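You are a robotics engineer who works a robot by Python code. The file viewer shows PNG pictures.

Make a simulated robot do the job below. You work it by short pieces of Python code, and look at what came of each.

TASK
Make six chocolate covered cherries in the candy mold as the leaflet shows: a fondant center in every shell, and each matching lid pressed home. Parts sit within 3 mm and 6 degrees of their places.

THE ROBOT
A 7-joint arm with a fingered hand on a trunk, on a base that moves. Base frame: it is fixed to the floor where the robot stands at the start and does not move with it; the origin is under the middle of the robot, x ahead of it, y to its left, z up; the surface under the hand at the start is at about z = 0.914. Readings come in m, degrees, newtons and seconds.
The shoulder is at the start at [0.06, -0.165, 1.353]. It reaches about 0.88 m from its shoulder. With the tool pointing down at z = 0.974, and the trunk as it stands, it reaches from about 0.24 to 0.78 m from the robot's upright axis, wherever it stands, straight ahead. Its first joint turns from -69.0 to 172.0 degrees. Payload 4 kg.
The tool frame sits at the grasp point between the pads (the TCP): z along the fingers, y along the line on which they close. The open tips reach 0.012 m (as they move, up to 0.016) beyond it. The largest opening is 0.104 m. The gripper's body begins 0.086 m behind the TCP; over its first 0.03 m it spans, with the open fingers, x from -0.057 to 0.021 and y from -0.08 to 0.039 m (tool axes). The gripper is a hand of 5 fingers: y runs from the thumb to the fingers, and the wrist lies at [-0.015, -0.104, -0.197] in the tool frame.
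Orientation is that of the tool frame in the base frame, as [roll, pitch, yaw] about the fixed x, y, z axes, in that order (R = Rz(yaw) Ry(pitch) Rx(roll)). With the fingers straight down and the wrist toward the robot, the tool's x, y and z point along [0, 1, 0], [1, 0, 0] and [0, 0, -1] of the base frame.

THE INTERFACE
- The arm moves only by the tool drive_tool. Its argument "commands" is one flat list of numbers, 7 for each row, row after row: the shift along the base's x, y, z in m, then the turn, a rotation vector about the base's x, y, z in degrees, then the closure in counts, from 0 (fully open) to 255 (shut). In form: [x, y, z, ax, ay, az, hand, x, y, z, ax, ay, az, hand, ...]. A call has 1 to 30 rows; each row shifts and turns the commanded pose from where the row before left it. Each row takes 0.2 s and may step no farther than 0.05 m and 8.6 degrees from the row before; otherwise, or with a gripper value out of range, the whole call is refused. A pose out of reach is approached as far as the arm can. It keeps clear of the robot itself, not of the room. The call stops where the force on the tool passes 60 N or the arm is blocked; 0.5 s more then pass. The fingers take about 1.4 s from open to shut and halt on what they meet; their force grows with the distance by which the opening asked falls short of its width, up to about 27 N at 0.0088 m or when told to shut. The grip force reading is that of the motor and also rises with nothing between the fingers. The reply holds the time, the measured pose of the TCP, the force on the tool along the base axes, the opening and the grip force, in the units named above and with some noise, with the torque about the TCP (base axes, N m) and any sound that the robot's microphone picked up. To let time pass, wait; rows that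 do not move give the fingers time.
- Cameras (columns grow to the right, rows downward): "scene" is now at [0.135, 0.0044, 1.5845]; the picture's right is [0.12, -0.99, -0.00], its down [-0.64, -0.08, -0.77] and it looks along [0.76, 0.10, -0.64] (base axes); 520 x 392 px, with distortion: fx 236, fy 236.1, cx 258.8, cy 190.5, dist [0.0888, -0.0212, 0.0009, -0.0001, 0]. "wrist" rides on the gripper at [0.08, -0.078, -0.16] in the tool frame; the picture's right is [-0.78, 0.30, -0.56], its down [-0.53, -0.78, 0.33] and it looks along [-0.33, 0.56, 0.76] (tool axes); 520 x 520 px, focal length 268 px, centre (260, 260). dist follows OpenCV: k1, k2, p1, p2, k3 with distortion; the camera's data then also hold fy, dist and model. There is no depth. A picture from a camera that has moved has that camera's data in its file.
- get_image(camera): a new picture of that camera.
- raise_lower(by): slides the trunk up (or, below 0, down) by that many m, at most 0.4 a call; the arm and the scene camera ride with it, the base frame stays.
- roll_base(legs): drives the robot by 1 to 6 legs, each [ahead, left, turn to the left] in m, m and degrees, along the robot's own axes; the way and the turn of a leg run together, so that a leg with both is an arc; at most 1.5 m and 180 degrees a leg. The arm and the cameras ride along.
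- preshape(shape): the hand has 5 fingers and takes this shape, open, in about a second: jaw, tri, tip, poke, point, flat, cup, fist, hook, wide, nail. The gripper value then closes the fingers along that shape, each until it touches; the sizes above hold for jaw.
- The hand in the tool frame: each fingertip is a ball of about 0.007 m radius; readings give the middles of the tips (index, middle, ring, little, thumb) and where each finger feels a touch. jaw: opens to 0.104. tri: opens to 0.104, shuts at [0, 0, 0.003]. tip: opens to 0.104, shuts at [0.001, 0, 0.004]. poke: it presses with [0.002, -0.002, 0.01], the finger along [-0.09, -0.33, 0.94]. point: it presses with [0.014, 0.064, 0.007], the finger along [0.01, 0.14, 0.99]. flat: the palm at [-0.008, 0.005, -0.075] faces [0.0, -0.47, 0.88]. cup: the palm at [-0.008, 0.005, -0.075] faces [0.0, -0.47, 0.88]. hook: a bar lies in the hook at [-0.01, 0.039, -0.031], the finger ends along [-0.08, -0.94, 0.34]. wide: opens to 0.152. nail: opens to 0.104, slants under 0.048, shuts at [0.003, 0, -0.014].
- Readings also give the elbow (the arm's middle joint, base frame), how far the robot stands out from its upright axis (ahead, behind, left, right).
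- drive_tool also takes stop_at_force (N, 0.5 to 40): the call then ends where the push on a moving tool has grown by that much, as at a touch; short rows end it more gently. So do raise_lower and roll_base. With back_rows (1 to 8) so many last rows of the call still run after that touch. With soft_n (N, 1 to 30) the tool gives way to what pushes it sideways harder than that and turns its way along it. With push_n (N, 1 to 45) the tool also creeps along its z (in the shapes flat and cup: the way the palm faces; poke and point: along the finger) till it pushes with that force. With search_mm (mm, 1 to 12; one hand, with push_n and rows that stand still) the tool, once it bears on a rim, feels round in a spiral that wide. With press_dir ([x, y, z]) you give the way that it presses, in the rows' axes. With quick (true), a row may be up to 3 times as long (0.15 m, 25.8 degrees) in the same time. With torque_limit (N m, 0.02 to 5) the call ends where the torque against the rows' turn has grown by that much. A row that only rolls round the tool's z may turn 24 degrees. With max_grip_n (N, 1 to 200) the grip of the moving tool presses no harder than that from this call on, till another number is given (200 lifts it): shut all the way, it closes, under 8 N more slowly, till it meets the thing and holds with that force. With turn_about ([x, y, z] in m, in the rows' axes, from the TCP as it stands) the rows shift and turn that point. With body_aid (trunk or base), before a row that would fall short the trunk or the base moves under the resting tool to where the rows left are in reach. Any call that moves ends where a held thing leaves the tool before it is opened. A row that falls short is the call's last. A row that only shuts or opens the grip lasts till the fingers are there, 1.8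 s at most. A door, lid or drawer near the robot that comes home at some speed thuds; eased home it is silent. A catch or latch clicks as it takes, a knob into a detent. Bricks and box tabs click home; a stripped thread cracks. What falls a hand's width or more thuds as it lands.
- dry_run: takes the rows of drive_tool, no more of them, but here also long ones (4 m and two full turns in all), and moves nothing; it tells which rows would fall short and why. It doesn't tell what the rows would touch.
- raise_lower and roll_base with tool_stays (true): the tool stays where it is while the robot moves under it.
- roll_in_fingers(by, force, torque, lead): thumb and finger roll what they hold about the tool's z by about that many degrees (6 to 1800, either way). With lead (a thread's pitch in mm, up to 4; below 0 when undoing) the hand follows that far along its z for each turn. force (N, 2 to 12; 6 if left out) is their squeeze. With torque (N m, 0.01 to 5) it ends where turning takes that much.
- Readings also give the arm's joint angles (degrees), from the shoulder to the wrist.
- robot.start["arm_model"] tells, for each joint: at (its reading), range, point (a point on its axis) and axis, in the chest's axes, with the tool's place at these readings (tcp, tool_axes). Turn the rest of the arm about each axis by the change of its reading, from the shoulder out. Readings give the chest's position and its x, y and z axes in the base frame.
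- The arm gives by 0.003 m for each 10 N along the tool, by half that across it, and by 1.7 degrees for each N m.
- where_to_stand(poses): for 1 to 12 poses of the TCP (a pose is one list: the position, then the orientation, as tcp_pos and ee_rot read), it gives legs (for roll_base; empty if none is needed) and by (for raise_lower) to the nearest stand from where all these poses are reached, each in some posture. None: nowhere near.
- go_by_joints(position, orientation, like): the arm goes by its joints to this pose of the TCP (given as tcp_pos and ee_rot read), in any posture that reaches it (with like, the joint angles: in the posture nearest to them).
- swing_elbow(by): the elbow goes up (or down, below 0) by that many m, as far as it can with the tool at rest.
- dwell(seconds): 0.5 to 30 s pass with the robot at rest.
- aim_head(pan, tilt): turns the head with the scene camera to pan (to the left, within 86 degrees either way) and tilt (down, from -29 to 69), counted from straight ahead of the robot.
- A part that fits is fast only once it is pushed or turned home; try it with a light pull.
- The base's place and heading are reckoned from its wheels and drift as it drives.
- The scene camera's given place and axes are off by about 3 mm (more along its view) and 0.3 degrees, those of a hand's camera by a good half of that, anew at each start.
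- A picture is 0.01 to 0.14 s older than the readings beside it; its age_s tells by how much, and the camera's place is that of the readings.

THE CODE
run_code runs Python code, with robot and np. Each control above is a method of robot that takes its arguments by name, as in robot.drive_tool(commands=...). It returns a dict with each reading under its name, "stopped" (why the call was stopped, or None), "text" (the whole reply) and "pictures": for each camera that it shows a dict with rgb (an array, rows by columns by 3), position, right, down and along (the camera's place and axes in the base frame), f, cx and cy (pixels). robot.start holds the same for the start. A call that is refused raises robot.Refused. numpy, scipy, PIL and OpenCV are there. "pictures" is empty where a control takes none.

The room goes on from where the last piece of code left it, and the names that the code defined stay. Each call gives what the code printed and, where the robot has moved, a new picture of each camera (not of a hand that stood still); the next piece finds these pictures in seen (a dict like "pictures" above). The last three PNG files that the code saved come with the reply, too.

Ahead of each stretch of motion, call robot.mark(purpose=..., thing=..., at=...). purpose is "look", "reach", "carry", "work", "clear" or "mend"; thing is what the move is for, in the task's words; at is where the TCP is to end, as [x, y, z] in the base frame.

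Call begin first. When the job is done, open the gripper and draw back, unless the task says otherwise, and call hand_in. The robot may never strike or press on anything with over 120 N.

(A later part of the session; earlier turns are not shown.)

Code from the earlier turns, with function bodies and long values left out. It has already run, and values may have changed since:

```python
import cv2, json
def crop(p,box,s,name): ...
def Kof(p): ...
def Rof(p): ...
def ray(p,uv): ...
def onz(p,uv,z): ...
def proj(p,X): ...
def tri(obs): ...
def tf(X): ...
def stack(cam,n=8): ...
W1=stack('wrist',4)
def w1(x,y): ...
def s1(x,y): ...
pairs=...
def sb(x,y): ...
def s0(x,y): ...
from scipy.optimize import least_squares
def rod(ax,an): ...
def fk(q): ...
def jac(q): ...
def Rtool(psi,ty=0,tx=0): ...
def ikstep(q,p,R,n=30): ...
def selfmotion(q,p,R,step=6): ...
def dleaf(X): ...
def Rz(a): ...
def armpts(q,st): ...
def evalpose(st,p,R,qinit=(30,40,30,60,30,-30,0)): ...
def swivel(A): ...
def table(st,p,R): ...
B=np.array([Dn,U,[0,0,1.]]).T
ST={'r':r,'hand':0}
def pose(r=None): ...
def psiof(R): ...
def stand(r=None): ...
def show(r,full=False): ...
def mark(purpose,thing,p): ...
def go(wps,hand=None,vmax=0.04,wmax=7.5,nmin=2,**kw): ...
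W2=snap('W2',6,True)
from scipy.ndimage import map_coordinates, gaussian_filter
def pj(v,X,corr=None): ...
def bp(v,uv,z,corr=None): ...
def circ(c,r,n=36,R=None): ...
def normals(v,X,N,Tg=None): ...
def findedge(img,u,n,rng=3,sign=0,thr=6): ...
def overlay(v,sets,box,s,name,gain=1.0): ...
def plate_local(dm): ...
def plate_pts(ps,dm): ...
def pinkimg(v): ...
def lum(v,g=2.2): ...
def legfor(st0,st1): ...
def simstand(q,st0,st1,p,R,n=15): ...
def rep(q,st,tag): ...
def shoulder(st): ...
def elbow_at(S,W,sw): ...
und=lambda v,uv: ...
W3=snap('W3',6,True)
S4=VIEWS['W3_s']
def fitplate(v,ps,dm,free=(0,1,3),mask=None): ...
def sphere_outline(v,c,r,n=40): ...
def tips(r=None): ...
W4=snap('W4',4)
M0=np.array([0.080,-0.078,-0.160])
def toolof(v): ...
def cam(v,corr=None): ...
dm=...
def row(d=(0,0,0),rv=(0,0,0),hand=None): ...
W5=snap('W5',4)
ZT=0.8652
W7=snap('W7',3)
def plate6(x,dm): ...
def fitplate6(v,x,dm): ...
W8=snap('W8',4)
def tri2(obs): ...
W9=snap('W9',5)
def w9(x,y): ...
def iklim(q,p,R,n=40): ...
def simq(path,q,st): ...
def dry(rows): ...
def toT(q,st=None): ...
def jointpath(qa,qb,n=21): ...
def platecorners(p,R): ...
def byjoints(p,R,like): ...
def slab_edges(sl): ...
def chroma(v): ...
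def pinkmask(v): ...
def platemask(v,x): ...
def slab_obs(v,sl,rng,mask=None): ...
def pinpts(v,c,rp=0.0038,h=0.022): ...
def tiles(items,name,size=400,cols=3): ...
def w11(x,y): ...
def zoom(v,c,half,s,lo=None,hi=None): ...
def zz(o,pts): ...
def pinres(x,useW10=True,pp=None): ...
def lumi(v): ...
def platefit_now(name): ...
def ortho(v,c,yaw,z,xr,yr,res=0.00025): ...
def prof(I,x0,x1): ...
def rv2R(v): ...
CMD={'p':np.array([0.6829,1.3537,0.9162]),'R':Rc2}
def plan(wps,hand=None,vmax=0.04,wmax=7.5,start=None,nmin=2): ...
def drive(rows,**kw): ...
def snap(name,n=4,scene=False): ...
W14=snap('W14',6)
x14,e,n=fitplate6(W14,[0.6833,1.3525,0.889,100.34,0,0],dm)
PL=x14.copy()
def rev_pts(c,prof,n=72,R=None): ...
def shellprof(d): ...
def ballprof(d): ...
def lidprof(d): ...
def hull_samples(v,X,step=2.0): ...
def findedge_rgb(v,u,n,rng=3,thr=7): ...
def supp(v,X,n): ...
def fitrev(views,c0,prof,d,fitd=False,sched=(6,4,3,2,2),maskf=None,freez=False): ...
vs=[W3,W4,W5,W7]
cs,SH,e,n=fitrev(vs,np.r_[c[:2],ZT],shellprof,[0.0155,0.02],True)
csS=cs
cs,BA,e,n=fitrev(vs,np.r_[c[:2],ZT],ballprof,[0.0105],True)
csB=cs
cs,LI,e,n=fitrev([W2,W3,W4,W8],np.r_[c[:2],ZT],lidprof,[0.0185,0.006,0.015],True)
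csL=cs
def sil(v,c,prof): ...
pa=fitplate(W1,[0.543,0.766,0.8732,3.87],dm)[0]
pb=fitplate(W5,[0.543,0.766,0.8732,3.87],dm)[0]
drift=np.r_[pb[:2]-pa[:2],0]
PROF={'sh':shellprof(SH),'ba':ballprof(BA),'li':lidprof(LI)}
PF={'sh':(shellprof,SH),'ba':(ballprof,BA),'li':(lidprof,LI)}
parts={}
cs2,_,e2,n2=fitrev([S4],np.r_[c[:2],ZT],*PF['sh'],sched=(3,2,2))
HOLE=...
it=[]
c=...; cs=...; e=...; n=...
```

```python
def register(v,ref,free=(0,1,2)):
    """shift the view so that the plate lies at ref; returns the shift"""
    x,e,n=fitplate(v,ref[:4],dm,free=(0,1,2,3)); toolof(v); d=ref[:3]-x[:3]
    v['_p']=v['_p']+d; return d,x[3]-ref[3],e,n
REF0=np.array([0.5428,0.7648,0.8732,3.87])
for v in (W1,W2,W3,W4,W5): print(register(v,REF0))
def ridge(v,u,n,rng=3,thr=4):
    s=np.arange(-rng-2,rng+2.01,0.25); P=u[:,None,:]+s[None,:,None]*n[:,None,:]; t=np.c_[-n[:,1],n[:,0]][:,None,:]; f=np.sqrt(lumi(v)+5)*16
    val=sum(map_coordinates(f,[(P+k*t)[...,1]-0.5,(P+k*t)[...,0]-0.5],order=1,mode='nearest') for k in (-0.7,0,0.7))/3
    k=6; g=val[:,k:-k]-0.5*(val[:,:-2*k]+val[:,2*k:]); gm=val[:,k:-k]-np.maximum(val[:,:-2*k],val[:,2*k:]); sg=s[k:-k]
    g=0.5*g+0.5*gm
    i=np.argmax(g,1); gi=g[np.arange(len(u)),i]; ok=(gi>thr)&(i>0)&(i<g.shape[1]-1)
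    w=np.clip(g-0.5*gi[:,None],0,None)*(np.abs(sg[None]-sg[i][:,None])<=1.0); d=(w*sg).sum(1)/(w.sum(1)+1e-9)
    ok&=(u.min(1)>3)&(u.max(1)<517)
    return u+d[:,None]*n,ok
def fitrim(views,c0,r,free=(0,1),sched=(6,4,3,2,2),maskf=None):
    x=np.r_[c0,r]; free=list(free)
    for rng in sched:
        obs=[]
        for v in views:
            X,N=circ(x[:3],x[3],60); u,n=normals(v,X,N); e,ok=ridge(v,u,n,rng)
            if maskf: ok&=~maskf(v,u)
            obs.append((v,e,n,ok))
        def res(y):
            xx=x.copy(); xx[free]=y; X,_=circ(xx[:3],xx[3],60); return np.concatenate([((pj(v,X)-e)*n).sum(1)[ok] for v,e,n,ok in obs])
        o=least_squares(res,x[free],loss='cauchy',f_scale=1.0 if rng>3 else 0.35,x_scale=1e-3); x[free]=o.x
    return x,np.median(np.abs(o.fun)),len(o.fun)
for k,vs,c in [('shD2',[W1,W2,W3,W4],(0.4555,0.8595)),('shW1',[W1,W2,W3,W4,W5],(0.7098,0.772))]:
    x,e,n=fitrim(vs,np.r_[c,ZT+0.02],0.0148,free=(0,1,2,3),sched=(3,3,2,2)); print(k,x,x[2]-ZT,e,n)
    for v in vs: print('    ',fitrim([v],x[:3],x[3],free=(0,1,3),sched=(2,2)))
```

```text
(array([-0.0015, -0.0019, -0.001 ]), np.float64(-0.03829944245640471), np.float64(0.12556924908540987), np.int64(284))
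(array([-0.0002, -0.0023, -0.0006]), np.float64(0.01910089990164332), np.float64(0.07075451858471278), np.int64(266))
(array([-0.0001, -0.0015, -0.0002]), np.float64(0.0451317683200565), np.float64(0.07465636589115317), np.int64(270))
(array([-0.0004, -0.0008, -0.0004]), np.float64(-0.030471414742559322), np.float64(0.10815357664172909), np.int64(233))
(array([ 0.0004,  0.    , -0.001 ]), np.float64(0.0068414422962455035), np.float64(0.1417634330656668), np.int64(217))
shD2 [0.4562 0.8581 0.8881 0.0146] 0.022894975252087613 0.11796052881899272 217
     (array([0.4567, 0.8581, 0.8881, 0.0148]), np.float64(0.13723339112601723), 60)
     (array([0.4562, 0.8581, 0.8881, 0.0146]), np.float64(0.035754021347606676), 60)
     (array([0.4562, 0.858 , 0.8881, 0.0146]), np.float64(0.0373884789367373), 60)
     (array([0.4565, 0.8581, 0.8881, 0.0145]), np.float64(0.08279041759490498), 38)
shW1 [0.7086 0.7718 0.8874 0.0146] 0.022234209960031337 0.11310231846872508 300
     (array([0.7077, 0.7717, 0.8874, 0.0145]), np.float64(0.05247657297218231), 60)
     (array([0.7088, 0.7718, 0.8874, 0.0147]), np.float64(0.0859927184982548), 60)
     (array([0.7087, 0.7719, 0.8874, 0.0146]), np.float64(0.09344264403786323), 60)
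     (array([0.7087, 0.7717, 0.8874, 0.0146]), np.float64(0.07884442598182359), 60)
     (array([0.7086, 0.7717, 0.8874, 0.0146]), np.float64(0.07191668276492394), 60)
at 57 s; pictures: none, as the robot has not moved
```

```python
HS=0.0223; RR=0.0146; SH=np.array([0.0156,HS]); PROF['sh']=shellprof(SH); PF['sh']=(shellprof,SH)
for k in list(parts):
    if k=='shD1': parts[k]=np.array([0.4395,1.1235,ZT]); continue
    if k[:2]=='sh':
        c=bp(W1,w1(*pairs[k][0]),ZT+HS); x,e,n=fitrim([W1],c,RR,sched=(3,2,2)); parts[k]=np.r_[x[:2],ZT]
    else:
        cs,_,e,n=fitrev([W1],parts[k],*PF[k[:2]],sched=(3,2,2)); parts[k]=cs[0]
    print(k,parts[k][:2],'%.2f'%e)
RAD={'sh':0.0156,'ba':0.0114,'li':0.0186}
BARS=[((0.614,1.0118),(0.7143,1.0196)),((0.6266,0.8485),(0.7266,0.854))]
def segd(p,a,b): a=np.array(a);b=np.array(b);t=np.clip((p-a)@(b-a)/((b-a)@(b-a)),0,1);return np.linalg.norm(p-a-t*(b-a))
TRAYC=bp(W1,[w1(322,272),w1(945,730),w1(790,1190),w1(0,490),w1(0,828)],ZT+0.005)[:,:2]; print(TRAYC)
RIM=[(TRAYC[0],TRAYC[1]),(TRAYC[1],TRAYC[2]),(TRAYC[0],TRAYC[0]+(TRAYC[3]-TRAYC[0])*2),(TRAYC[2],TRAYC[2]+(TRAYC[4]-TRAYC[2])*1.3)]
def fclear(k,psi,extra=0.006,gone=()):
    d=np.array([np.cos(np.radians(psi)),np.sin(np.radians(psi))]); best=1
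    for s in (1,-1):
        f=parts[k][:2]+s*d*(RAD[k[:2]]+extra+0.007)
        for o,c in parts.items():
            if o!=k and o not in gone: best=min(best,np.linalg.norm(f-c[:2])-RAD[o[:2]]-0.009)
        for a,b in BARS: best=min(best,segd(f,a,b)-0.004-0.009)
        for a,b in RIM: best=min(best,segd(f,a,b)-0.003-0.008)
    return best
qn=np.array(ST['r']['joint angles']); st=stand()
for k in ['shD1','shD2','shW1','shW2','shM1','shM2']:
    for psi in (20,45,70,95):
        c=parts[k]; w=[((0.67,1.14,0.95),Rtool((77+psi)/2)),(c+[0,0,0.05],Rtool(psi)),(c+[0,0,0.02],None)]
        rows,path=plan(w,vmax=0.02,wmax=4); qs=simq(path,qn,st)
        rows,path2=plan([(c+[0,0,0.06],None),((0.68,1.14,0.95),Rtool((85+psi)/2)),(HOLE['BL']+[0,0,0.03],Rtool(85))],start=path[-1],vmax=0.02,wmax=4); qs2=simq(path2,qs[-1],st)
        print(k,psi,'fc %.3f'%fclear(k,psi),qs[-1].round(0),'elb',armpts(qs[-1],st)[3].round(2),'back',qs2[-1].round(0))
```

```text
shM1 [0.5785 1.0963] 0.30
shM2 [0.5124 1.1204] 0.16
shW1 [0.7077 0.7717] 0.06
shW2 [0.4257 0.9186] 0.07
shD2 [0.4569 0.858 ] 0.14
ball1 [0.6249 1.0812] 0.36
ball2 [0.4614 1.0442] 0.29
ball3 [0.404  1.0662] 0.14
ball4 [0.6708 0.8767] 0.31
ball5 [0.676  0.8176] 0.29
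ball6 [0.5975 0.8696] 0.28
lidM1 [0.6987 1.0509] 0.11
lidM2 [0.5109 1.0214] 0.08
lidW1 [0.7002 0.9742] 0.12
lidW2 [0.4321 0.9855] 0.16
lidD1 [0.5851 1.0288] 0.16
lidD2 [0.6275 0.9225] 0.15
[[0.7235 1.1636]
 [0.7543 0.7141]
 [0.4074 0.6851]
 [0.4998 1.1509]
 [0.3768 1.0512]]
  ik fail [0.5048 1.1257 0.9366]
  ik fail [0.4863 1.125  0.9336]
  ik fail [0.4699 1.1244 0.9303]
  ik fail [0.4565 1.124  0.9267]
  ik fail [0.4465 1.1237 0.9227]
  ik fail [0.4407 1.1235 0.9184]
  ik fail [0.4395 1.1235 0.9129]
  ik fail [0.4395 1.1235 0.8992]
  ik fail [0.4395 1.1235 0.8888]
  ik fail [0.4395 1.1235 0.8852]
  ik fail [0.4395 1.1235 0.8907]
  ik fail [0.4395 1.1235 0.905 ]
  ik fail [0.4395 1.1235 0.9204]
  ik fail [0.4399 1.1235 0.9265]
  ik fail [0.4441 1.1236 0.9296]
  ik fail [0.4526 1.1239 0.9325]
  ik fail [0.4647 1.1243 0.9352]
  ik fail [0.4799 1.1248 0.9376]
  ik fail [0.4975 1.1255 0.9397]
  ik fail [0.517  1.1262 0.9416]
shD1 20 fc 0.005 [ 51.  76. -91. 143.  15. -82. 104.] elb [0.5  0.81 1.15] back [ 80.  40. -88.  60. 102. -48. -28.]
  ik fail [0.4863 1.125  0.9336]
  ik fail [0.4699 1.1244 0.9303]
  ik fail [0.4565 1.124  0.9267]
  ik fail [0.4465 1.1237 0.9227]
  ik fail [0.4407 1.1235 0.9184]
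  ik fail [0.4395 1.1235 0.9129]
  ik fail [0.4395 1.1235 0.8992]
  ik fail [0.4395 1.1235 0.8888]
  ik fail [0.4395 1.1235 0.8852]
  ik fail [0.4395 1.1235 0.8907]
  ik fail [0.4395 1.1235 0.905 ]
  ik fail [0.4395 1.1235 0.9204]
  ik fail [0.4399 1.1235 0.9265]
  ik fail [0.4441 1.1236 0.9296]
  ik fail [0.4526 1.1239 0.9325]
  ik fail [0.4647 1.1243 0.9352]
  ik fail [0.4799 1.1248 0.9376]
  ik fail [0.4975 1.1255 0.9397]
shD1 45 fc -0.006 [-24.  22.  15. 143.  25. -83.   8.] elb [0.23 0.82 0.92] back [ 51.  14.  -3.  60.  38. -84. -42.]
  ik fail [0.4565 1.124  0.9267]
  ik fail [0.4465 1.1237 0.9227]
  ik fail [0.4407 1.1235 0.9184]
  ik fail [0.4395 1.1235 0.9129]
  ik fail [0.4395 1.1235 0.8992]
  ik fail [0.4395 1.1235 0.8888]
  ik fail [0.4395 1.1235 0.8852]
  ik fail [0.4395 1.1235 0.8907]
  ik fail [0.4395 1.1235 0.905 ]
  ik fail [0.4395 1.1235 0.9204]
  ik fail [0.4399 1.1235 0.9265]
  ik fail [0.4441 1.1236 0.9296]
  ik fail [0.4526 1.1239 0.9325]
shD1 70 fc -0.009 [-30.  36.  21. 143.  50. -76.  -7.] elb [0.27 0.76 0.97] back [ 51.  18. -10.  60.  44. -82. -39.]
shD1 95 fc -0.006 [-36.  57.  21. 137.  73. -62. -25.] elb [0.35 0.72 1.06] back [ 57.  31. -37.  60.  66. -70. -31.]
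  ik fail [0.6998 1.3659 0.9279]
  ik fail [0.7002 1.3831 0.9251]
  ik fail [0.7004 1.3992 0.9224]
  ik fail [0.7004 1.4092 0.9208]
  ik fail [0.7004 1.4129 0.9201]
shD2 20 fc 0.025 [-58.   6.  66. 139.  60. -65.  -8.] elb [0.05 0.76 1.03] back [-65. 143.  32.  77. 157. -25. -48.]
  ik fail [0.6992 1.3489 0.9306]
  ik fail [0.6998 1.3659 0.9279]
  ik fail [0.7002 1.3831 0.9251]
  ik fail [0.7004 1.3992 0.9224]
  ik fail [0.7004 1.4092 0.9208]
  ik fail [0.7004 1.4129 0.9201]
shD2 45 fc 0.031 [-55.  11.  70. 131.  79. -74. -37.] elb [0.08 0.75 1.02] back [-65. 139.  35.  79. 148. -26. -42.]
shD2 70 fc 0.029 [-53.  18.  71. 124.  89. -86. -59.] elb [0.12 0.73 1.01] back [ 57.  31. -38.  60.  67. -69. -31.]
shD2 95 fc 0.019 [-51.  26.  68. 117.  95. -98. -78.] elb [0.17 0.72 1.02] back [ 58.  31. -39.  60.  68. -69. -30.]
shW1 20 fc 0.004 [-39.  46.  62.  89.  67. -65. -17.] elb [0.3  0.71 1.03] back [ 57.  31. -37.  60.  66. -70. -31.]
shW1 45 fc 0.010 [-36.  51.  62.  77.  83. -74. -49.] elb [0.33 0.72 1.04] back [ 57.  30. -36.  60.  66. -70. -31.]
shW1 70 fc 0.020 [-32.  59.  56.  63.  94. -86. -77.] elb [0.37 0.72 1.07] back [ 57.  31. -37.  60.  67. -69. -31.]
shW1 95 fc 0.014 [ -23.   69.   39.   47.  102.  -97. -103.] elb [0.42 0.74 1.11] back [ 57.  31. -37.  60.  67. -69. -31.]
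  ik fail [0.5158 0.9769 0.9402]
  ik fail [0.4996 0.9657 0.9383]
  ik fail [0.4842 0.9554 0.9361]
  ik fail [0.47   0.9461 0.9338]
  ik fail [0.4573 0.9379 0.9312]
  ik fail [0.4463 0.9311 0.9284]
  ik fail [0.4373 0.9256 0.9253]
  ik fail [0.4307 0.9216 0.922 ]
  ik fail [0.4268 0.9193 0.9184]
  ik fail [0.4257 0.9186 0.9143]
  ik fail [0.4257 0.9186 0.9004]
  ik fail [0.4257 0.9186 0.8891]
  ik fail [0.4257 0.9186 0.8852]
  ik fail [0.4257 0.9186 0.8911]
  ik fail [0.4257 0.9186 0.9067]
  ik fail [0.4257 0.9186 0.9225]
  ik fail [0.4262 0.9189 0.9268]
  ik fail [0.4295 0.9208 0.9295]
  ik fail [0.4356 0.9243 0.9319]
  ik fail [0.4442 0.9292 0.9341]
  ik fail [0.4549 0.9356 0.9362]
  ik fail [0.4674 0.9431 0.9381]
  ik fail [0.4816 0.9519 0.9398]
  ik fail [0.497  0.9617 0.9413]
  ik fail [0.5134 0.9724 0.9427]
shW2 20 fc -0.001 [   2.  -14.   92.  142.   35. -109.  -50.] elb [0.18 1.04 0.88] back [ 51.  11.   3.  60.  33. -86. -45.]
  ik fail [0.4573 0.9379 0.9312]
  ik fail [0.4463 0.9311 0.9284]
  ik fail [0.4373 0.9256 0.9253]
  ik fail [0.4307 0.9216 0.922 ]
  ik fail [0.4268 0.9193 0.9184]
  ik fail [0.4257 0.9186 0.9143]
  ik fail [0.4257 0.9186 0.9067]
  ik fail [0.4257 0.9186 0.9225]
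  ik fail [0.4262 0.9189 0.9268]
  ik fail [0.4295 0.9208 0.9295]
  ik fail [0.4356 0.9243 0.9319]
  ik fail [0.4442 0.9292 0.9341]
  ik fail [0.4549 0.9356 0.9362]
shW2 45 fc 0.005 [-49.   2.  66. 142.  69. -80. -33.] elb [0.06 0.79 0.98] back [ 52.  21. -14.  60.  48. -80. -37.]
shW2 70 fc 0.013 [-55.  14.  64. 135.  84. -80. -51.] elb [0.1  0.74 1.02] back [ 57.  31. -37.  60.  67. -70. -31.]
shW2 95 fc 0.012 [-52.  23.  62. 129.  92. -92. -69.] elb [0.15 0.72 1.02] back [ 57.  31. -38.  60.  67. -69. -30.]
shM1 20 fc 0.011 [-25.  62.  11. 132.  30. -75.  59.] elb [0.39 0.74 1.06] back [ 57.  30. -36.  60.  66. -70. -31.]
shM1 45 fc 0.024 [-32.  59.  23. 128.  48. -61.  24.] elb [0.37 0.73 1.06] back [ 57.  31. -36.  60.  66. -70. -31.]
shM1 70 fc 0.016 [-32.  61.  25. 120.  72. -58. -13.] elb [0.38 0.73 1.07] back [ 57.  31. -38.  60.  67. -69. -31.]
shM1 95 fc 0.012 [-25.  66.  19. 111.  93. -63. -45.] elb [0.41 0.74 1.08] back [ 57.  31. -37.  60.  67. -69. -31.]
  ik fail [0.5142 1.1205 0.9195]
  ik fail [0.5124 1.1204 0.9128]
  ik fail [0.5124 1.1204 0.9202]
  ik fail [0.5129 1.1204 0.9269]
  ik fail [0.5188 1.1208 0.931 ]
shM2 20 fc 0.012 [-20.  63.  -2. 142.  21. -83.  70.] elb [0.4  0.75 1.06] back [ 57.  30. -35.  60.  65. -70. -31.]
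shM2 45 fc 0.001 [-32.  57.  16. 139.  37. -66.  35.] elb [0.36 0.73 1.05] back [ 57.  31. -36.  60.  66. -70. -31.]
shM2 70 fc -0.006 [-34.  58.  22. 132.  61. -59.  -1.] elb [0.36 0.72 1.06] back [ 57.  31. -37.  60.  66. -70. -31.]
shM2 95 fc -0.008 [-29.  63.  20. 124.  84. -61. -34.] elb [0.39 0.73 1.07] back [ 57.  31. -37.  60.  66. -70. -31.]
at 57 s; pictures: none, as the robot has not moved
```

```python
HP=np.array([[x,y,z] for x in (0.024,-0.058) for y,z in ((0.05,-0.02),(0.05,-0.09),(-0.06,-0.06),(-0.08,-0.11))])
def check(path,verbose=True):
    st=stand(); qs=simq(path,ST['r']['joint angles'],st); hc=min(dleaf(p+HP@R.T).min() for p,R in path); cc=min(dleaf(p+R@M0)[0] for p,R in path)-0.025
    ac=1;ez=9
    for q in qs:
        A=armpts(q,st); ac=min(ac,dleaf(np.linspace(A[3],A[5],25)).min(),dleaf(np.linspace(A[1],A[3],10)).min()); ez=min(ez,A[3][2])
    if verbose: print('check: n',len(path),'hand %.3f cam %.3f arm-axis %.3f elbow zmin %.2f'%(hc,cc,ac,ez),'q end',qs[-1].round(0),'q2max %.0f'%max(q[1] for q in qs))
    return hc,cc,ac,qs
def safego(wps,hand=None,vmax=0.04,wmax=7.5,pre=None,post=None,**kw):
    start=None
    if pre is not None:
        pre=np.atleast_2d(pre); start=(CMD['p']+B.T@pre[:,:3].sum(0),CMD['R'].copy()); h=ST['hand']; ST['hand']=pre[-1,6]
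    rows,path=plan(wps,hand,vmax,wmax,start=start)
    if pre is not None: ST['hand']=h; rows=np.vstack([pre,rows])
    if post is not None: rows=np.vstack([rows,post])
    hc,cc,ac,qs=check(path); d=dry(rows)
    assert len(rows)<=30 and hc>0.012 and cc>0.015 and ac>0.062 and d.startswith('every row'),(len(rows),d)
    r=drive(rows,**kw); rep(np.array(r['joint angles']),stand(),'now'); return r
def cnt(gap): return round(255*(1-(gap+0.0012)/0.104))
def over(c,psi,z,yoff=-0.002): R=Rtool(psi); return (np.r_[np.array(c[:2])-R[:2,1]*yoff,z],R)
k='shD1'; psi=97
mark('reach','dark chocolate shell',over(parts[k],psi,ZT+0.0207)[0])
r=safego([((0.665,1.17,0.948),Rtool(84)),((0.56,1.10,0.94),Rtool(92)),over(parts[k]+[0.002,-0.004,0],psi,ZT+0.05)],hand=cnt(0.044)); print(r['fingertips'])
def seeshell(name,c,rng=(6,4,3,2,2),show_=True):
    v=snap(name,3); x,e,n=fitrim([v],np.r_[c[:2],c[2]+HS],RR,sched=rng); x2,e2,n2=fitrim([v],x[:3],RR,free=(0,1,2),sched=(2,2))
    print('shell',x[:3],'%.2f'%e,n,'| z free',x2[:3],'%.2f'%e2); cc=np.r_[x[:2],x[2]-HS]
    if show_: tiles([(v,[(pj(v,circ(x[:3],RR,40)[0]),'cyan'),(sil(v,cc,PROF['sh']),'lime')],pj(v,x[:3])[0],60,1.6)],'a.png',720,1)
    return v,cc,x2
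v,c,_=seeshell('g1',parts[k])
```

```text
check: n 13 hand 0.027 cam 0.032 arm-axis 0.125 elbow zmin 1.05 q end [-37.  60.  27. 138.  79. -65. -25.] q2max 74
t 60.9 tcp [0.441  1.1223 0.9146] psi 97.1 zax [-0.002 -0.    -1.   ] F [-0.5, -0.3, -0.3] T [0.0, 0.0, -0.02] gap 0.0457 gf 0.0 stopped None
   q [-30.8, 54.9, 24.7, 138.7, 77.2, -71.2, -25.2] elbow [0.358 0.731 1.035] stand [ 0.06   1.063 44.2    1.21 ]
    joints allow a turn about the tool's z of: [10.0, -200.0]
   cmd [0.4413 1.1215 0.9152] psi 97.00 read-cmd mm [-0.2  0.8 -0.6]
   now [-31.  55.  25. 139.  77. -71. -25.] elb [0.35 0.73 1.04] sw 66 clear 0.181
[[0.0005, 0.0299, 0.0041], [-0.0099, -0.0033, -0.0473], [-0.025, -0.0071, -0.0541], [-0.0369, -0.008, -0.0608], [0.0008, -0.0315, 0.0032]]
shell [0.4434 1.1253 0.8875] 0.20 59 | z free [0.4434 1.1252 0.8877] 0.19
at 61 s; pictures: scene, wrist, a.png
```

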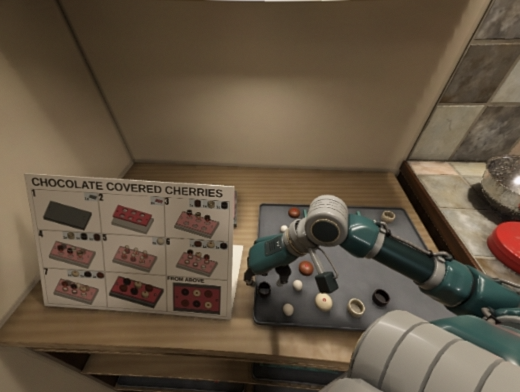

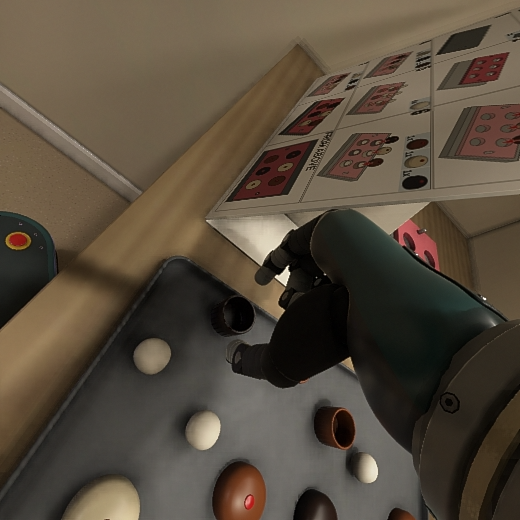

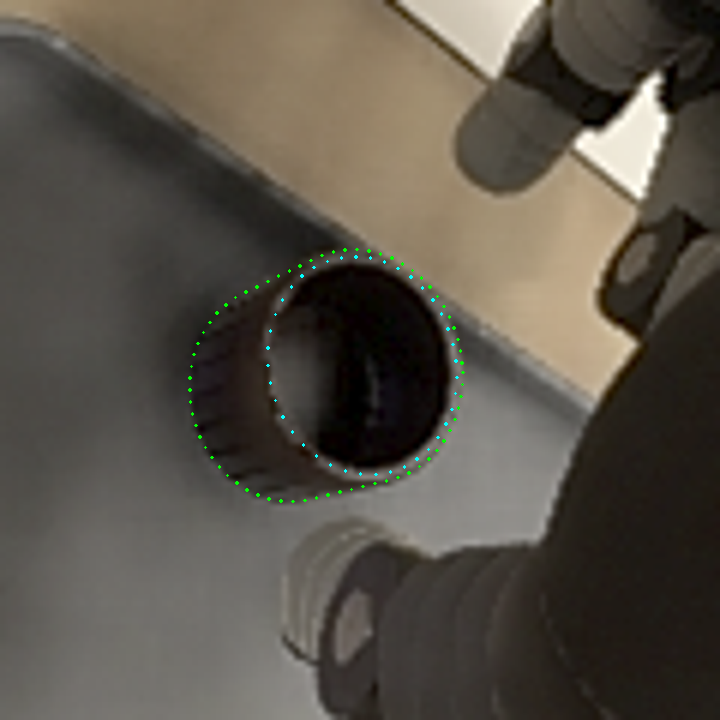

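```python
ZG_SH=ZT+0.0207
def descend_grip(c,psi,z,force=8,yoff=-0.0008):
    p,R=over(c,psi,z,yoff); mid=np.r_[p[:2],z+0.55*(CMD['p'][2]-z)]
    rows,_=plan([(mid,R),(p,R)],vmax=0.009)
    r=drive(rows,stop_at_force=5)
    assert r['stopped'] is None and 'touch' not in r['text'],'touched on the way down'
    r=drive([row(hand=255),row(hand=255),row(hand=255)],max_grip_n=force); print(r['fingertips']); return r
r=descend_grip(c,psi,ZG_SH)
v=snap('g1b',3); crop(v,(190,220,330,400),6,'a.png')
```

```text
t 62.7 tcp [0.4427 1.1265 0.8846] psi 97.1 zax [-0.002  0.002 -1.   ] F [-0.4, -0.6, -0.5] T [-0.02, -0.01, 0.01] gap 0.0457 gf 0.0 stopped None
   q [-30.3, 53.8, 19.1, 135.8, 73.4, -67.9, -27.6] elbow [0.35  0.733 1.031] stand [ 0.059  1.063 44.2    1.21 ]
    joints allow a turn about the tool's z of: [20.0, -200.0]
   cmd [0.4433 1.1261 0.8859] psi 97.00 read-cmd mm [-0.7  0.4 -1.3]
t 64.4 tcp [0.4425 1.1263 0.8846] psi 97.1 zax [-0.002 -0.    -1.   ] F [-0.1, -0.5, -0.2] T [-0.01, 0.01, 0.03] gap 0.0285 gf 8.1 stopped None
   q [-30.3, 53.8, 19.1, 135.9, 73.4, -67.9, -27.6] elbow [0.35  0.733 1.031] stand [ 0.059  1.063 44.2    1.21 ]
    mean force: [0.16, -0.19, 0.18]
    touch: [[0.0007, 0.0164, 0.0046], -, -, -, [0.0006, -0.0156, 0.0027]]
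    joints allow a turn about the tool's z of: [20.0, -200.0]
   cmd [0.4433 1.1261 0.8859] psi 97.00 read-cmd mm [-0.9  0.3 -1.3]
[[0.0004, 0.0212, 0.0041], [-0.0086, -0.0036, -0.0523], [-0.0251, -0.0069, -0.0608], [-0.0366, -0.0072, -0.0666], [-0.0006, -0.0202, 0.0037]]
at 64 s; pictures: scene, wrist, a.png
```

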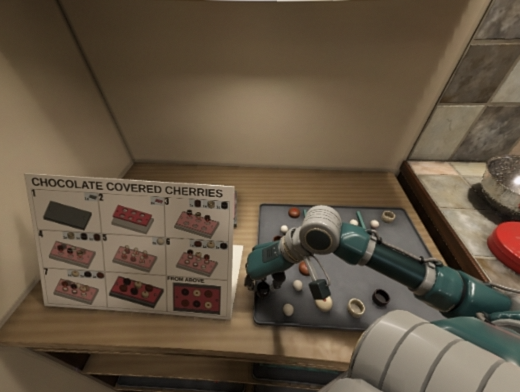

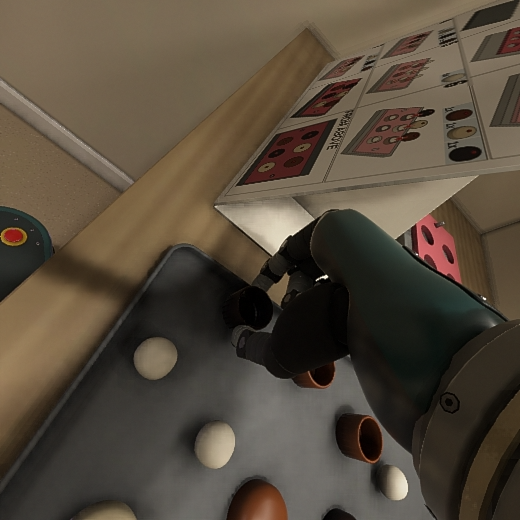

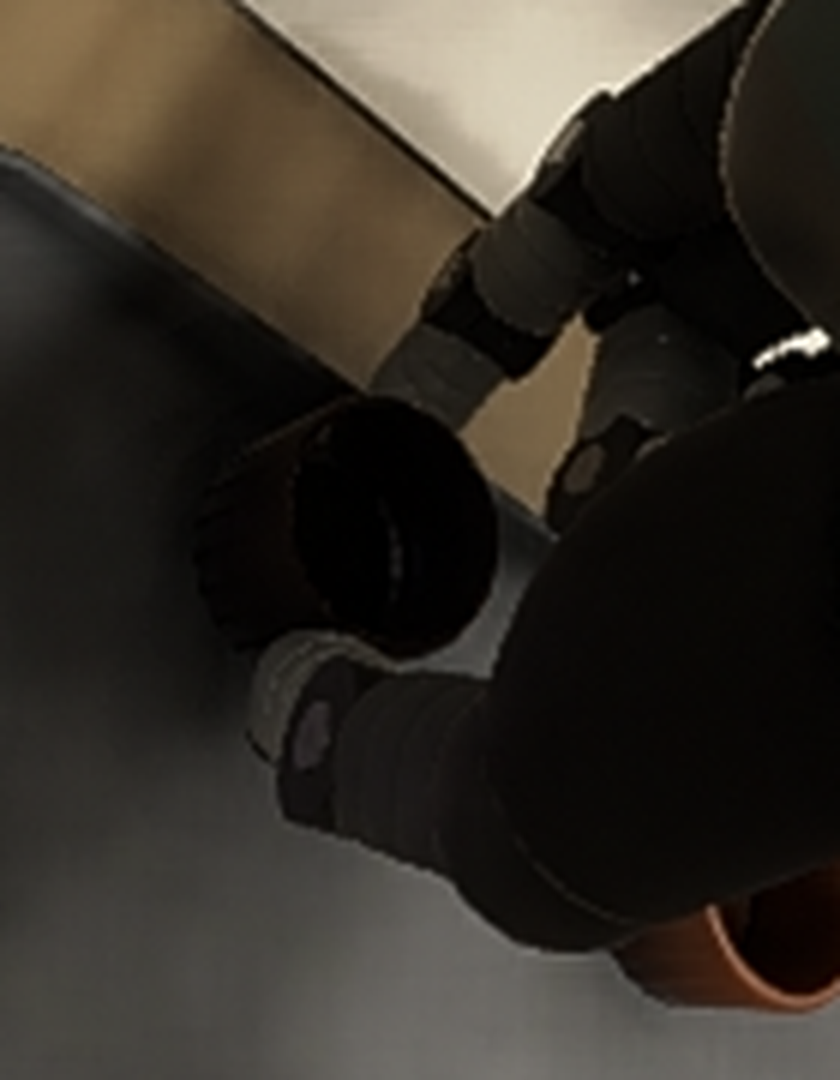

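```python
ZS=0.881
def carry_to(h,psi,zh,first=None):
    p=CMD['p'].copy(); ps0=psiof(CMD['R']); tgt,R=over(h,psi,zh,0.0)
    w=[(p+[0,0,0.022],None)]
    if first is not None: w.append((first,Rtool(0.7*ps0+0.3*psi)))
    w+=[((0.675+0.3*(h[0]-0.675),1.19,0.945),Rtool(0.15*ps0+0.85*psi)),(np.r_[tgt[:2]-[0,0.012],zh+0.017],R),(tgt,R)]
    return safego(w,vmax=0.035)
mark('carry','dark chocolate shell',np.r_[HOLE['BL'][:2],0.9017])
r=carry_to(HOLE['BL'],88,0.917,first=(0.56,1.105,0.935)); print(r['fingertips'])
v=snap('h1',6); x,e,n=fitplate6(v,PL,dm); print('plate',x,e,n,'diff',(x-PL)[:3]*1000)
crop(v,(160,220,330,400),6,'a.png')
```

```text
check: n 20 hand 0.021 cam 0.054 arm-axis 0.076 elbow zmin 1.04 q end [ 58.  29. -35.  57.  67. -71. -36.] q2max 71
t 69.7 tcp [0.7003 1.4131 0.9174] psi 88.1 zax [ 0.003 -0.002 -1.   ] F [0.2, -0.2, 0.0] T [0.01, 0.03, 0.0] gap 0.0275 gf 7.5 stopped None
   q [56.7, 28.7, -33.1, 59.2, 64.4, -72.4, -35.0] elbow [0.512 1.061 1.059] stand [ 0.062  1.067 44.2    1.211]
    touch: [[-0.001, 0.0158, 0.0033], -, -, -, [0.0001, -0.0157, 0.0038]]
    joints allow a turn about the tool's z of: [140.0, -30.0]
   cmd [0.7004 1.4129 0.917 ] psi 88.00 read-cmd mm [-0.1  0.2  0.4]
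   now [ 57.  29. -33.  59.  64. -72. -35.] elb [0.51 1.07 1.06] sw 43 clear 0.073
[[0.0007, 0.02, 0.0042], [-0.0092, -0.002, -0.0586], [-0.0252, -0.003, -0.0659], [-0.0366, -0.0045, -0.0695], [-0.0013, -0.0211, 0.0028]]
plate [  0.6822   1.3516   0.8902 100.3121   0.2637  -0.1705] 0.19540643952487557 175 diff [ 0.1325 -1.1869  0.0922]
at 70 s; pictures: scene, wrist, a.png
```

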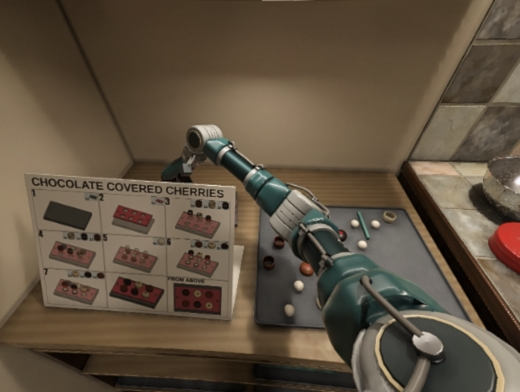

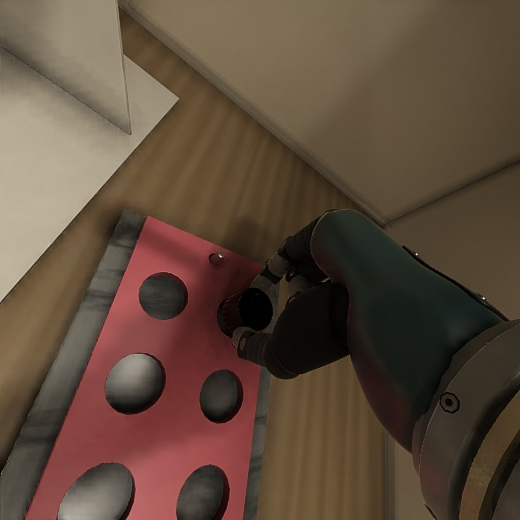

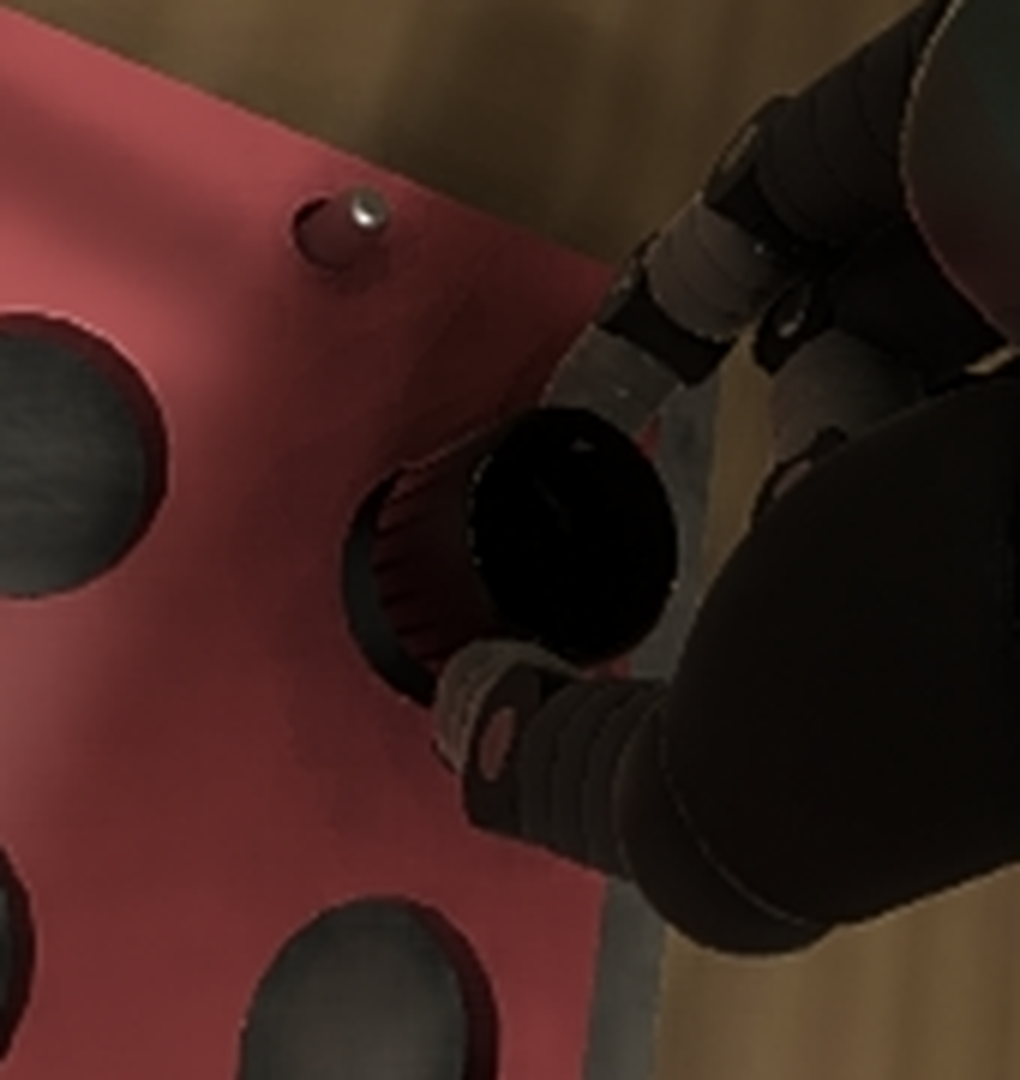

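```python
def gam(v):
    if '_g' not in v: v['_g']={'rgbf':np.sqrt(v['rgbf']+2)*16}
    return v['_g']
def fingermask(v,u,rt=0.0105):
    """true where the thumb (nearer the camera) hides the point"""
    p,R=toolof(v); t=np.array(v['r']['fingertips'])[4]; m=np.zeros(len(u),bool)
    for s,rr in ((0,rt-0.001),(0.008,rt),(0.016,rt+0.001),(0.026,rt+0.003),(0.036,rt+0.005),(0.05,0.02),(0.065,0.024)):
        c=p+R@(t+[0,-0.22*s if s<0.03 else -0.0066,-s]); uc=pj(v,c)[0]; m|=np.linalg.norm(u-uc,axis=1)<rr*267.7/((c-cam(v)[0])@cam(v)[1][:,2])
    return m
def held(v,prof,x0,free=(0,1,3),sched=(4,3,2,2,1.5),rimr=None,thr=5):
    """x: bottom centre in the tool frame, tilt about tool y and x (deg)"""
    p,R=toolof(v); x=np.array(x0,float); free=list(free); zp=x0[2]-0.0037
    def fr(x):
        Rt=rv2R([x[4],x[3],0]); return p+R@(x[:3]),R@Rt@np.diag([1,-1,-1.])
    def pts(x): c,Ro=fr(x); return rev_pts(c,prof,R=Ro)
    for rng in sched:
        u,n=hull_samples(v,pts(x),1.5); e,ok=findedge_rgb(gam(v),u,n,rng,thr); ok&=~fingermask(v,u); e=e[ok];n=n[ok]
        def res(y):
            xx=x.copy(); xx[free]=y; return np.r_[supp(v,pts(xx),n)-(e*n).sum(1),xx[3]/6,xx[4]/3]
        o=least_squares(res,x[free],loss='cauchy',f_scale=1.0 if rng>3 else 0.35,x_scale=np.array([1e-3]*3+[2,2])[free]); x[free]=o.x
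    c,Ro=fr(x); return x,c,Ro,np.median(np.abs(o.fun)),e
for fr_ in ((0,1),(0,1,3),(0,1,2,3),(0,1,2,3,4)):
    xh,ch,Ro,e,ee=held(v,PROF['sh'],[0,0,0.0207,0,0],free=fr_); print(fr_,xh[:3]*1000,xh[3:],ch,'%.2f'%e,len(ee))
xh,ch,Ro,e,ee=held(v,PROF['sh'],[0,0,0.0207,0,0])
def holes(x):
    R=plate6(x,dm)[2]; return {r_+c_:x[:3]+R@[i*dm[2],j*dm[3],0] for r_,j in (('B',-.5),('F',.5)) for c_,i in (('L',1),('M',0),('R',-1))}
hh=holes(x)['BL']; print('hole',hh,'offset mm',(hh-ch)*1000)
tiles([(v,[(hull_samples(v,rev_pts(ch,PROF['sh'],R=Ro))[0],'lime'),(ee,'yellow'),(pj(v,circ(hh,dm[4],50)[0]),'cyan')],pj(v,ch+[0,0,0.005])[0],42,2.4)],'a.png',1008,1)
```

```text
(0, 1) [-0.2936 -0.1615 20.7   ] [0. 0.] [0.7008 1.4127 0.8963] 0.32 60
(0, 1, 3) [-0.4047 -0.1435 20.7   ] [-0.1075  0.    ] [0.7009 1.4127 0.8963] 0.32 59
(0, 1, 2, 3) [-0.6505  0.2801 21.6124] [-0.0902  0.    ] [0.7011 1.4131 0.8954] 0.25 60
(0, 1, 2, 3, 4) [-1.3521  1.1179 23.873 ] [1.3113 1.828 ] [0.7019 1.4139 0.8931] 0.22 60
hole [0.7007 1.4117 0.8905] offset mm [-0.2109 -1.0236 -5.7621]
at 70 s; pictures: a.png
```

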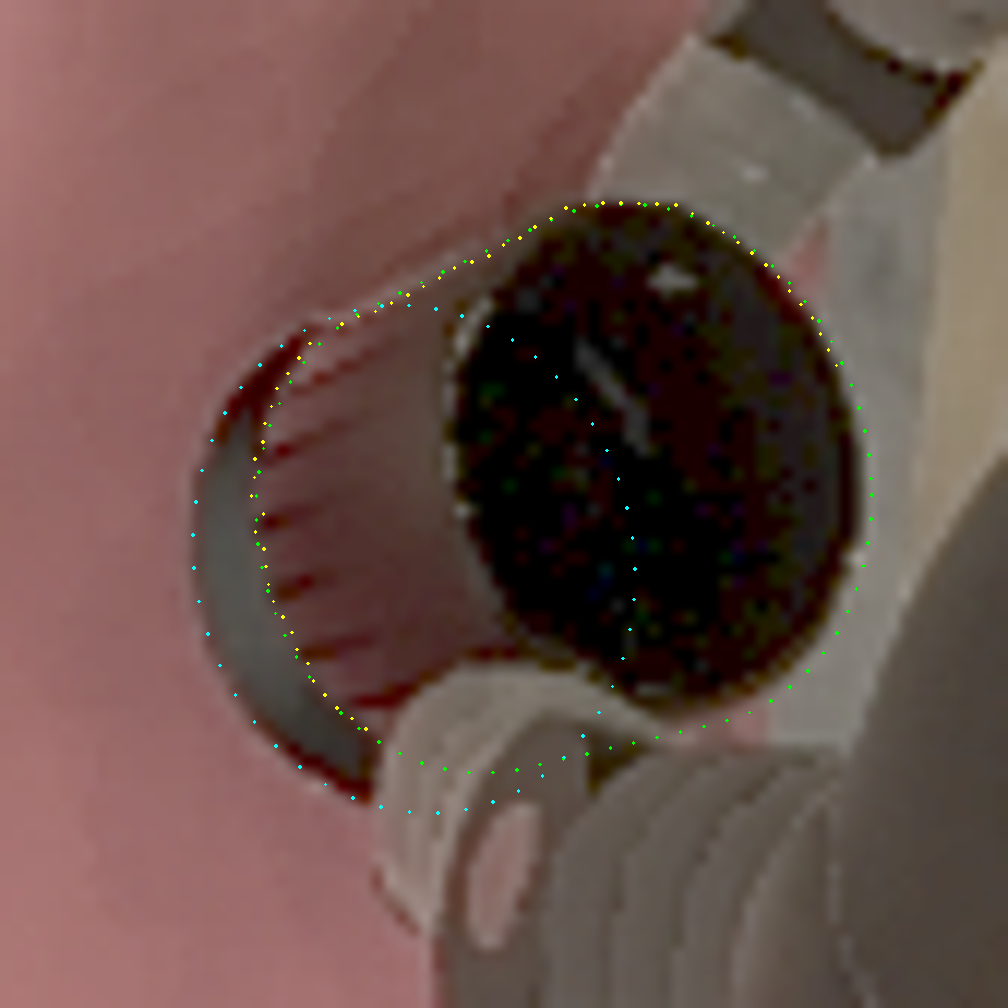

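```python
def lower_in(dxy,total,force=2.5,step=0.0013):
    rows=[row((dxy[0]*0.6,dxy[1]*0.6,-0.001)),row((dxy[0]*0.4,dxy[1]*0.4,-0.0015))]; n=int(np.ceil((total-0.0025)/step))
    rows+=[row((0,0,-(total-0.0025)/n))]*n
    return drive(rows,stop_at_force=force)
d=hh-ch
r=lower_in(d[:2],-d[2]+0.008+0.003); print(r['fingertips'])
v=snap('h1b',4); x,e,n=fitplate6(v,PL,dm); print('plate',x,e,n)
xh,ch,Ro,e,ee=held(v,PROF['sh'],xh); print(xh[:3]*1000,xh[3:],'rel. to hole mm',(ch-holes(x)['BL'])*1000)
crop(v,(160,220,330,400),5,'a.png')
```

```text
t 72.0 tcp [0.6991 1.412  0.9087] psi 88.1 zax [ 0.002 -0.002 -1.   ] F [1.2, -1.1, 2.4] T [0.0, 0.03, 0.0] gap 0.0289 gf 8.2 stopped stopped in row 9: the force on the tool changed by as much as was asked; the commanded pose now lies on the row's line, as far along as the tool got
   q [55.8, 28.7, -33.0, 59.1, 64.4, -71.7, -35.5] elbow [0.507 1.063 1.054] stand [ 0.062  1.067 44.2    1.211]
    touch: [[-0.0001, 0.0153, 0.0041], -, -, -, [-0.0008, -0.0149, 0.003]]
    joints allow a turn about the tool's z of: [140.0, -30.0]
    stopped in row 9: the force on the tool changed by as much as was asked; the commanded pose now lies on the row's line, as far along as the tool got
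   (commanded z re-read)
   cmd [0.7002 1.4119 0.908 ] psi 88.00 read-cmd mm [-1.1  0.2  0.7]
[[0.0003, 0.021, 0.0041], [-0.0092, -0.002, -0.0586], [-0.0252, -0.003, -0.0659], [-0.0366, -0.0045, -0.0695], [-0.0006, -0.0198, 0.0024]]
plate [  0.6824   1.3521   0.8896 100.3468   0.2421  -0.0299] 0.1661551168565976 165
[-0.3737  0.4693 20.7   ] [-0.0025  0.    ] rel. to hole mm [-0.2017  0.0746 -2.6295]
at 72 s; pictures: scene, wrist, a.png
```

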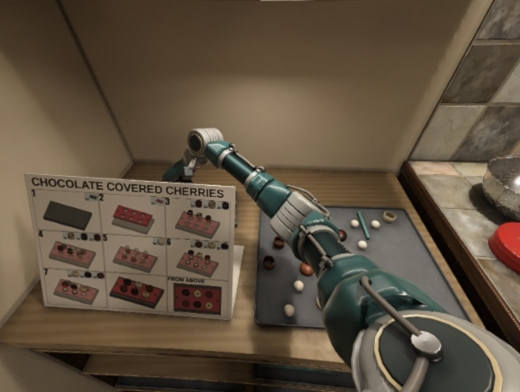

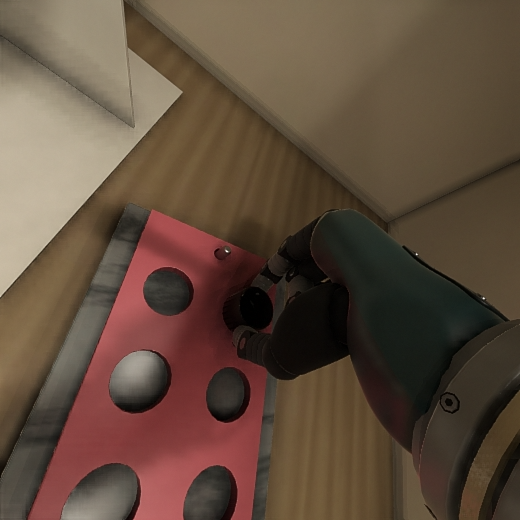

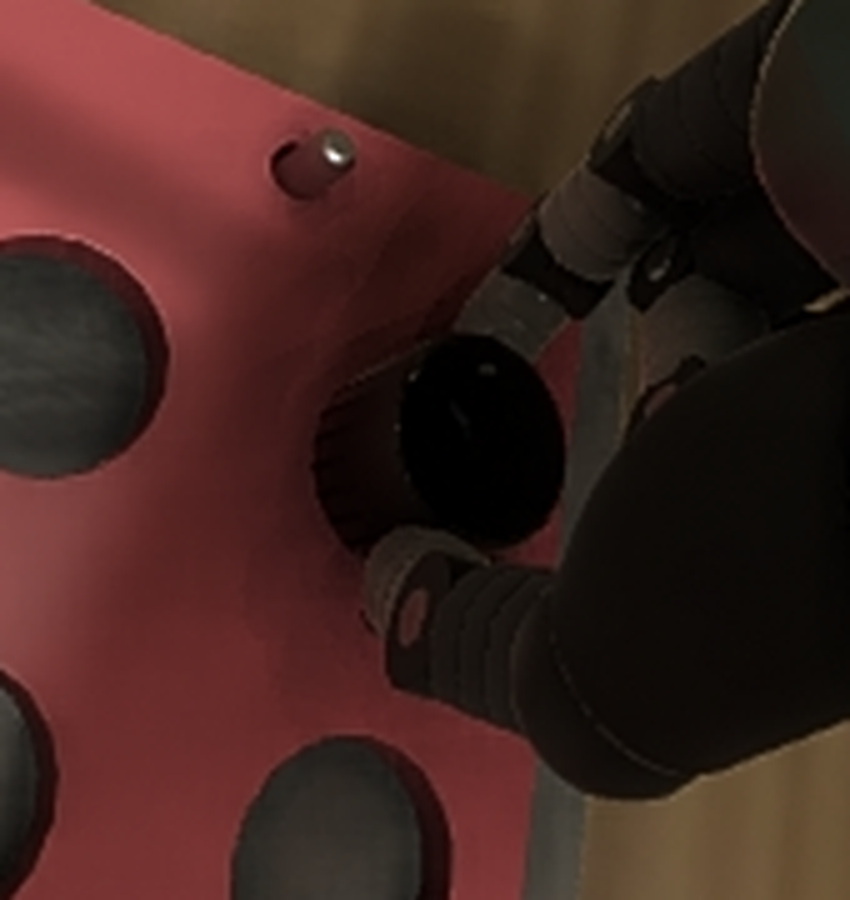

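```python
mark('work','dark chocolate shell',np.r_[CMD['p'][:2],0.9017])
r=drive([row((0,0,-0.0008))]*10,stop_at_force=5); print(r['fingertips'])
v=snap('h1c',4); x,e,n=fitplate6(v,PL,dm); print('plate',x,e,n)
def rimfit_held(v,x0):
    return held(v,[(SH[0],HS-0.004),(SH[0],HS)],x0,free=(0,1))
xh,ch,Ro,e,ee=held(v,PROF['sh'],xh); print(xh[:3]*1000,xh[3:],'rel. to hole mm',(ch-holes(x)['BL'])*1000)
crop(v,(160,220,330,400),5,'a.png')
```

```text
t 74.3 tcp [0.6995 1.4121 0.9024] psi 88.1 zax [ 0.003 -0.    -1.   ] F [0.5, -1.2, 3.5] T [0.03, -0.06, 0.0] gap 0.0291 gf 7.8 stopped None
   q [55.3, 28.5, -32.9, 58.5, 64.4, -70.9, -36.1] elbow [0.506 1.062 1.051] stand [ 0.062  1.066 44.2    1.212]
    touch: [[0.0014, 0.0172, 0.0063], -, -, -, [0.0008, -0.0154, 0.0027]]
    joints allow a turn about the tool's z of: [140.0, -30.0]
   cmd [0.7002 1.4119 0.9   ] psi 88.00 read-cmd mm [-0.8  0.2  2.4]
[[0.002, 0.0203, 0.003], [-0.0092, -0.002, -0.0586], [-0.0252, -0.003, -0.0659], [-0.0366, -0.0045, -0.0695], [0.0008, -0.021, 0.0027]]
plate [  0.6827   1.3522   0.8882 100.3599   0.2701  -0.0448] 0.20737488760102635 162
[-2.2274  0.8841 20.7   ] [-4.5779  0.    ] rel. to hole mm [ 1.3753  0.3361 -9.2297]
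at 74 s; pictures: scene, wrist, a.png
```

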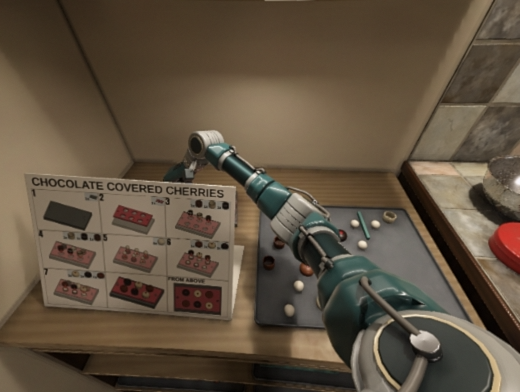

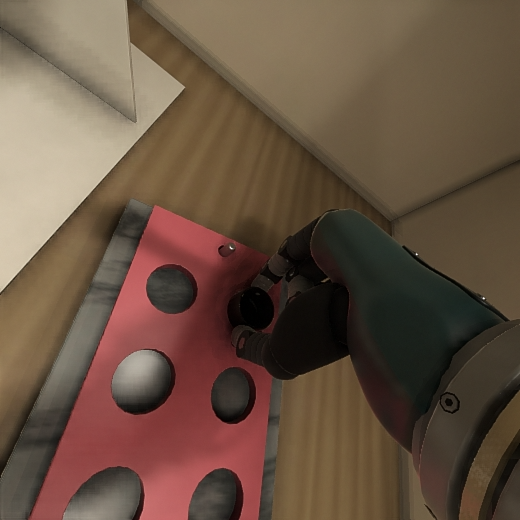

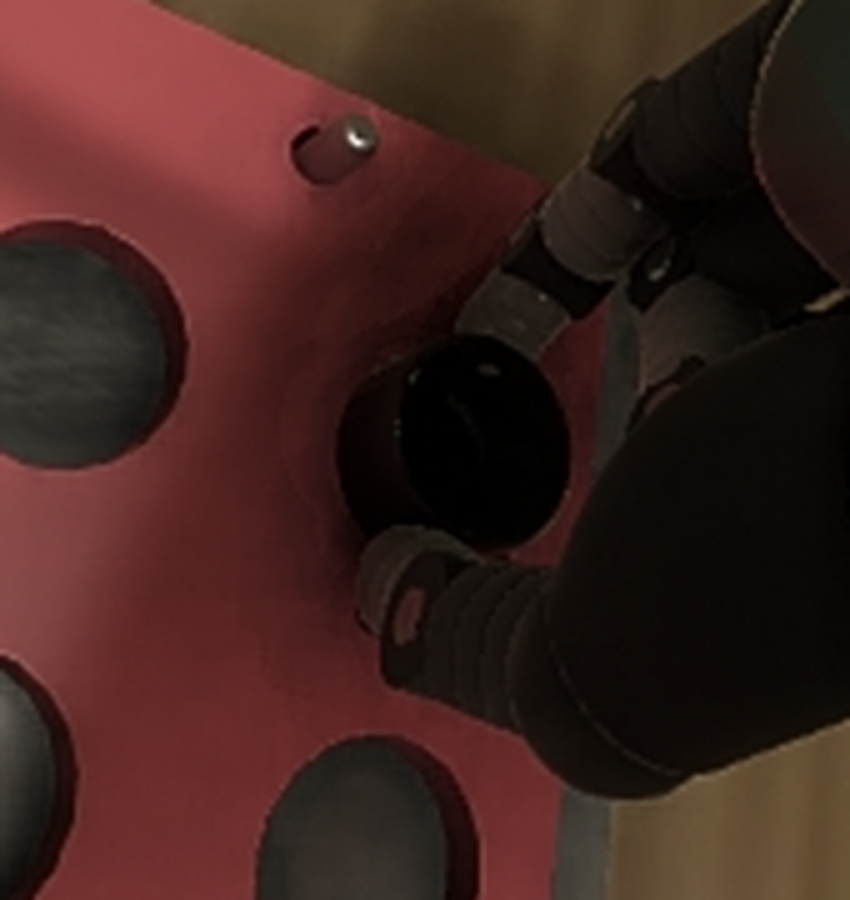

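```python
r=drive([row((0,0,-0.0005))]*3+[row()]*3); print(r['fingertips'])
v=snap('h1d',4); x,e,n=fitplate6(v,PL,dm); print('plate',x,e,n)
crop(v,(160,220,330,400),5,'a.png')
```

```text
t 75.5 tcp [0.6995 1.4122 0.9023] psi 88.1 zax [ 0.004  0.002 -1.   ] F [-0.6, -2.0, 6.2] T [-0.02, 0.02, -0.01] gap 0.0292 gf 7.3 stopped None
   q [55.3, 28.4, -32.9, 58.4, 64.4, -70.9, -36.2] elbow [0.506 1.062 1.051] stand [ 0.062  1.066 44.2    1.211]
    mean force: [0.45, -0.8, 6.17]
    touch: [[0.0009, 0.0174, 0.006], -, -, -, [0.002, -0.017, 0.005]]
    joints allow a turn about the tool's z of: [140.0, -30.0]
   cmd [0.7002 1.4119 0.8985] psi 88.00 read-cmd mm [-0.7  0.3  3.8]
[[0.0009, 0.0196, 0.0034], [-0.0092, -0.002, -0.0586], [-0.0252, -0.003, -0.0659], [-0.0366, -0.0045, -0.0695], [0.0008, -0.021, 0.0027]]
plate [  0.6825   1.3519   0.8869 100.331    0.2146  -0.0686] 0.22496743346243017 165
at 76 s; pictures: scene, wrist, a.png
```

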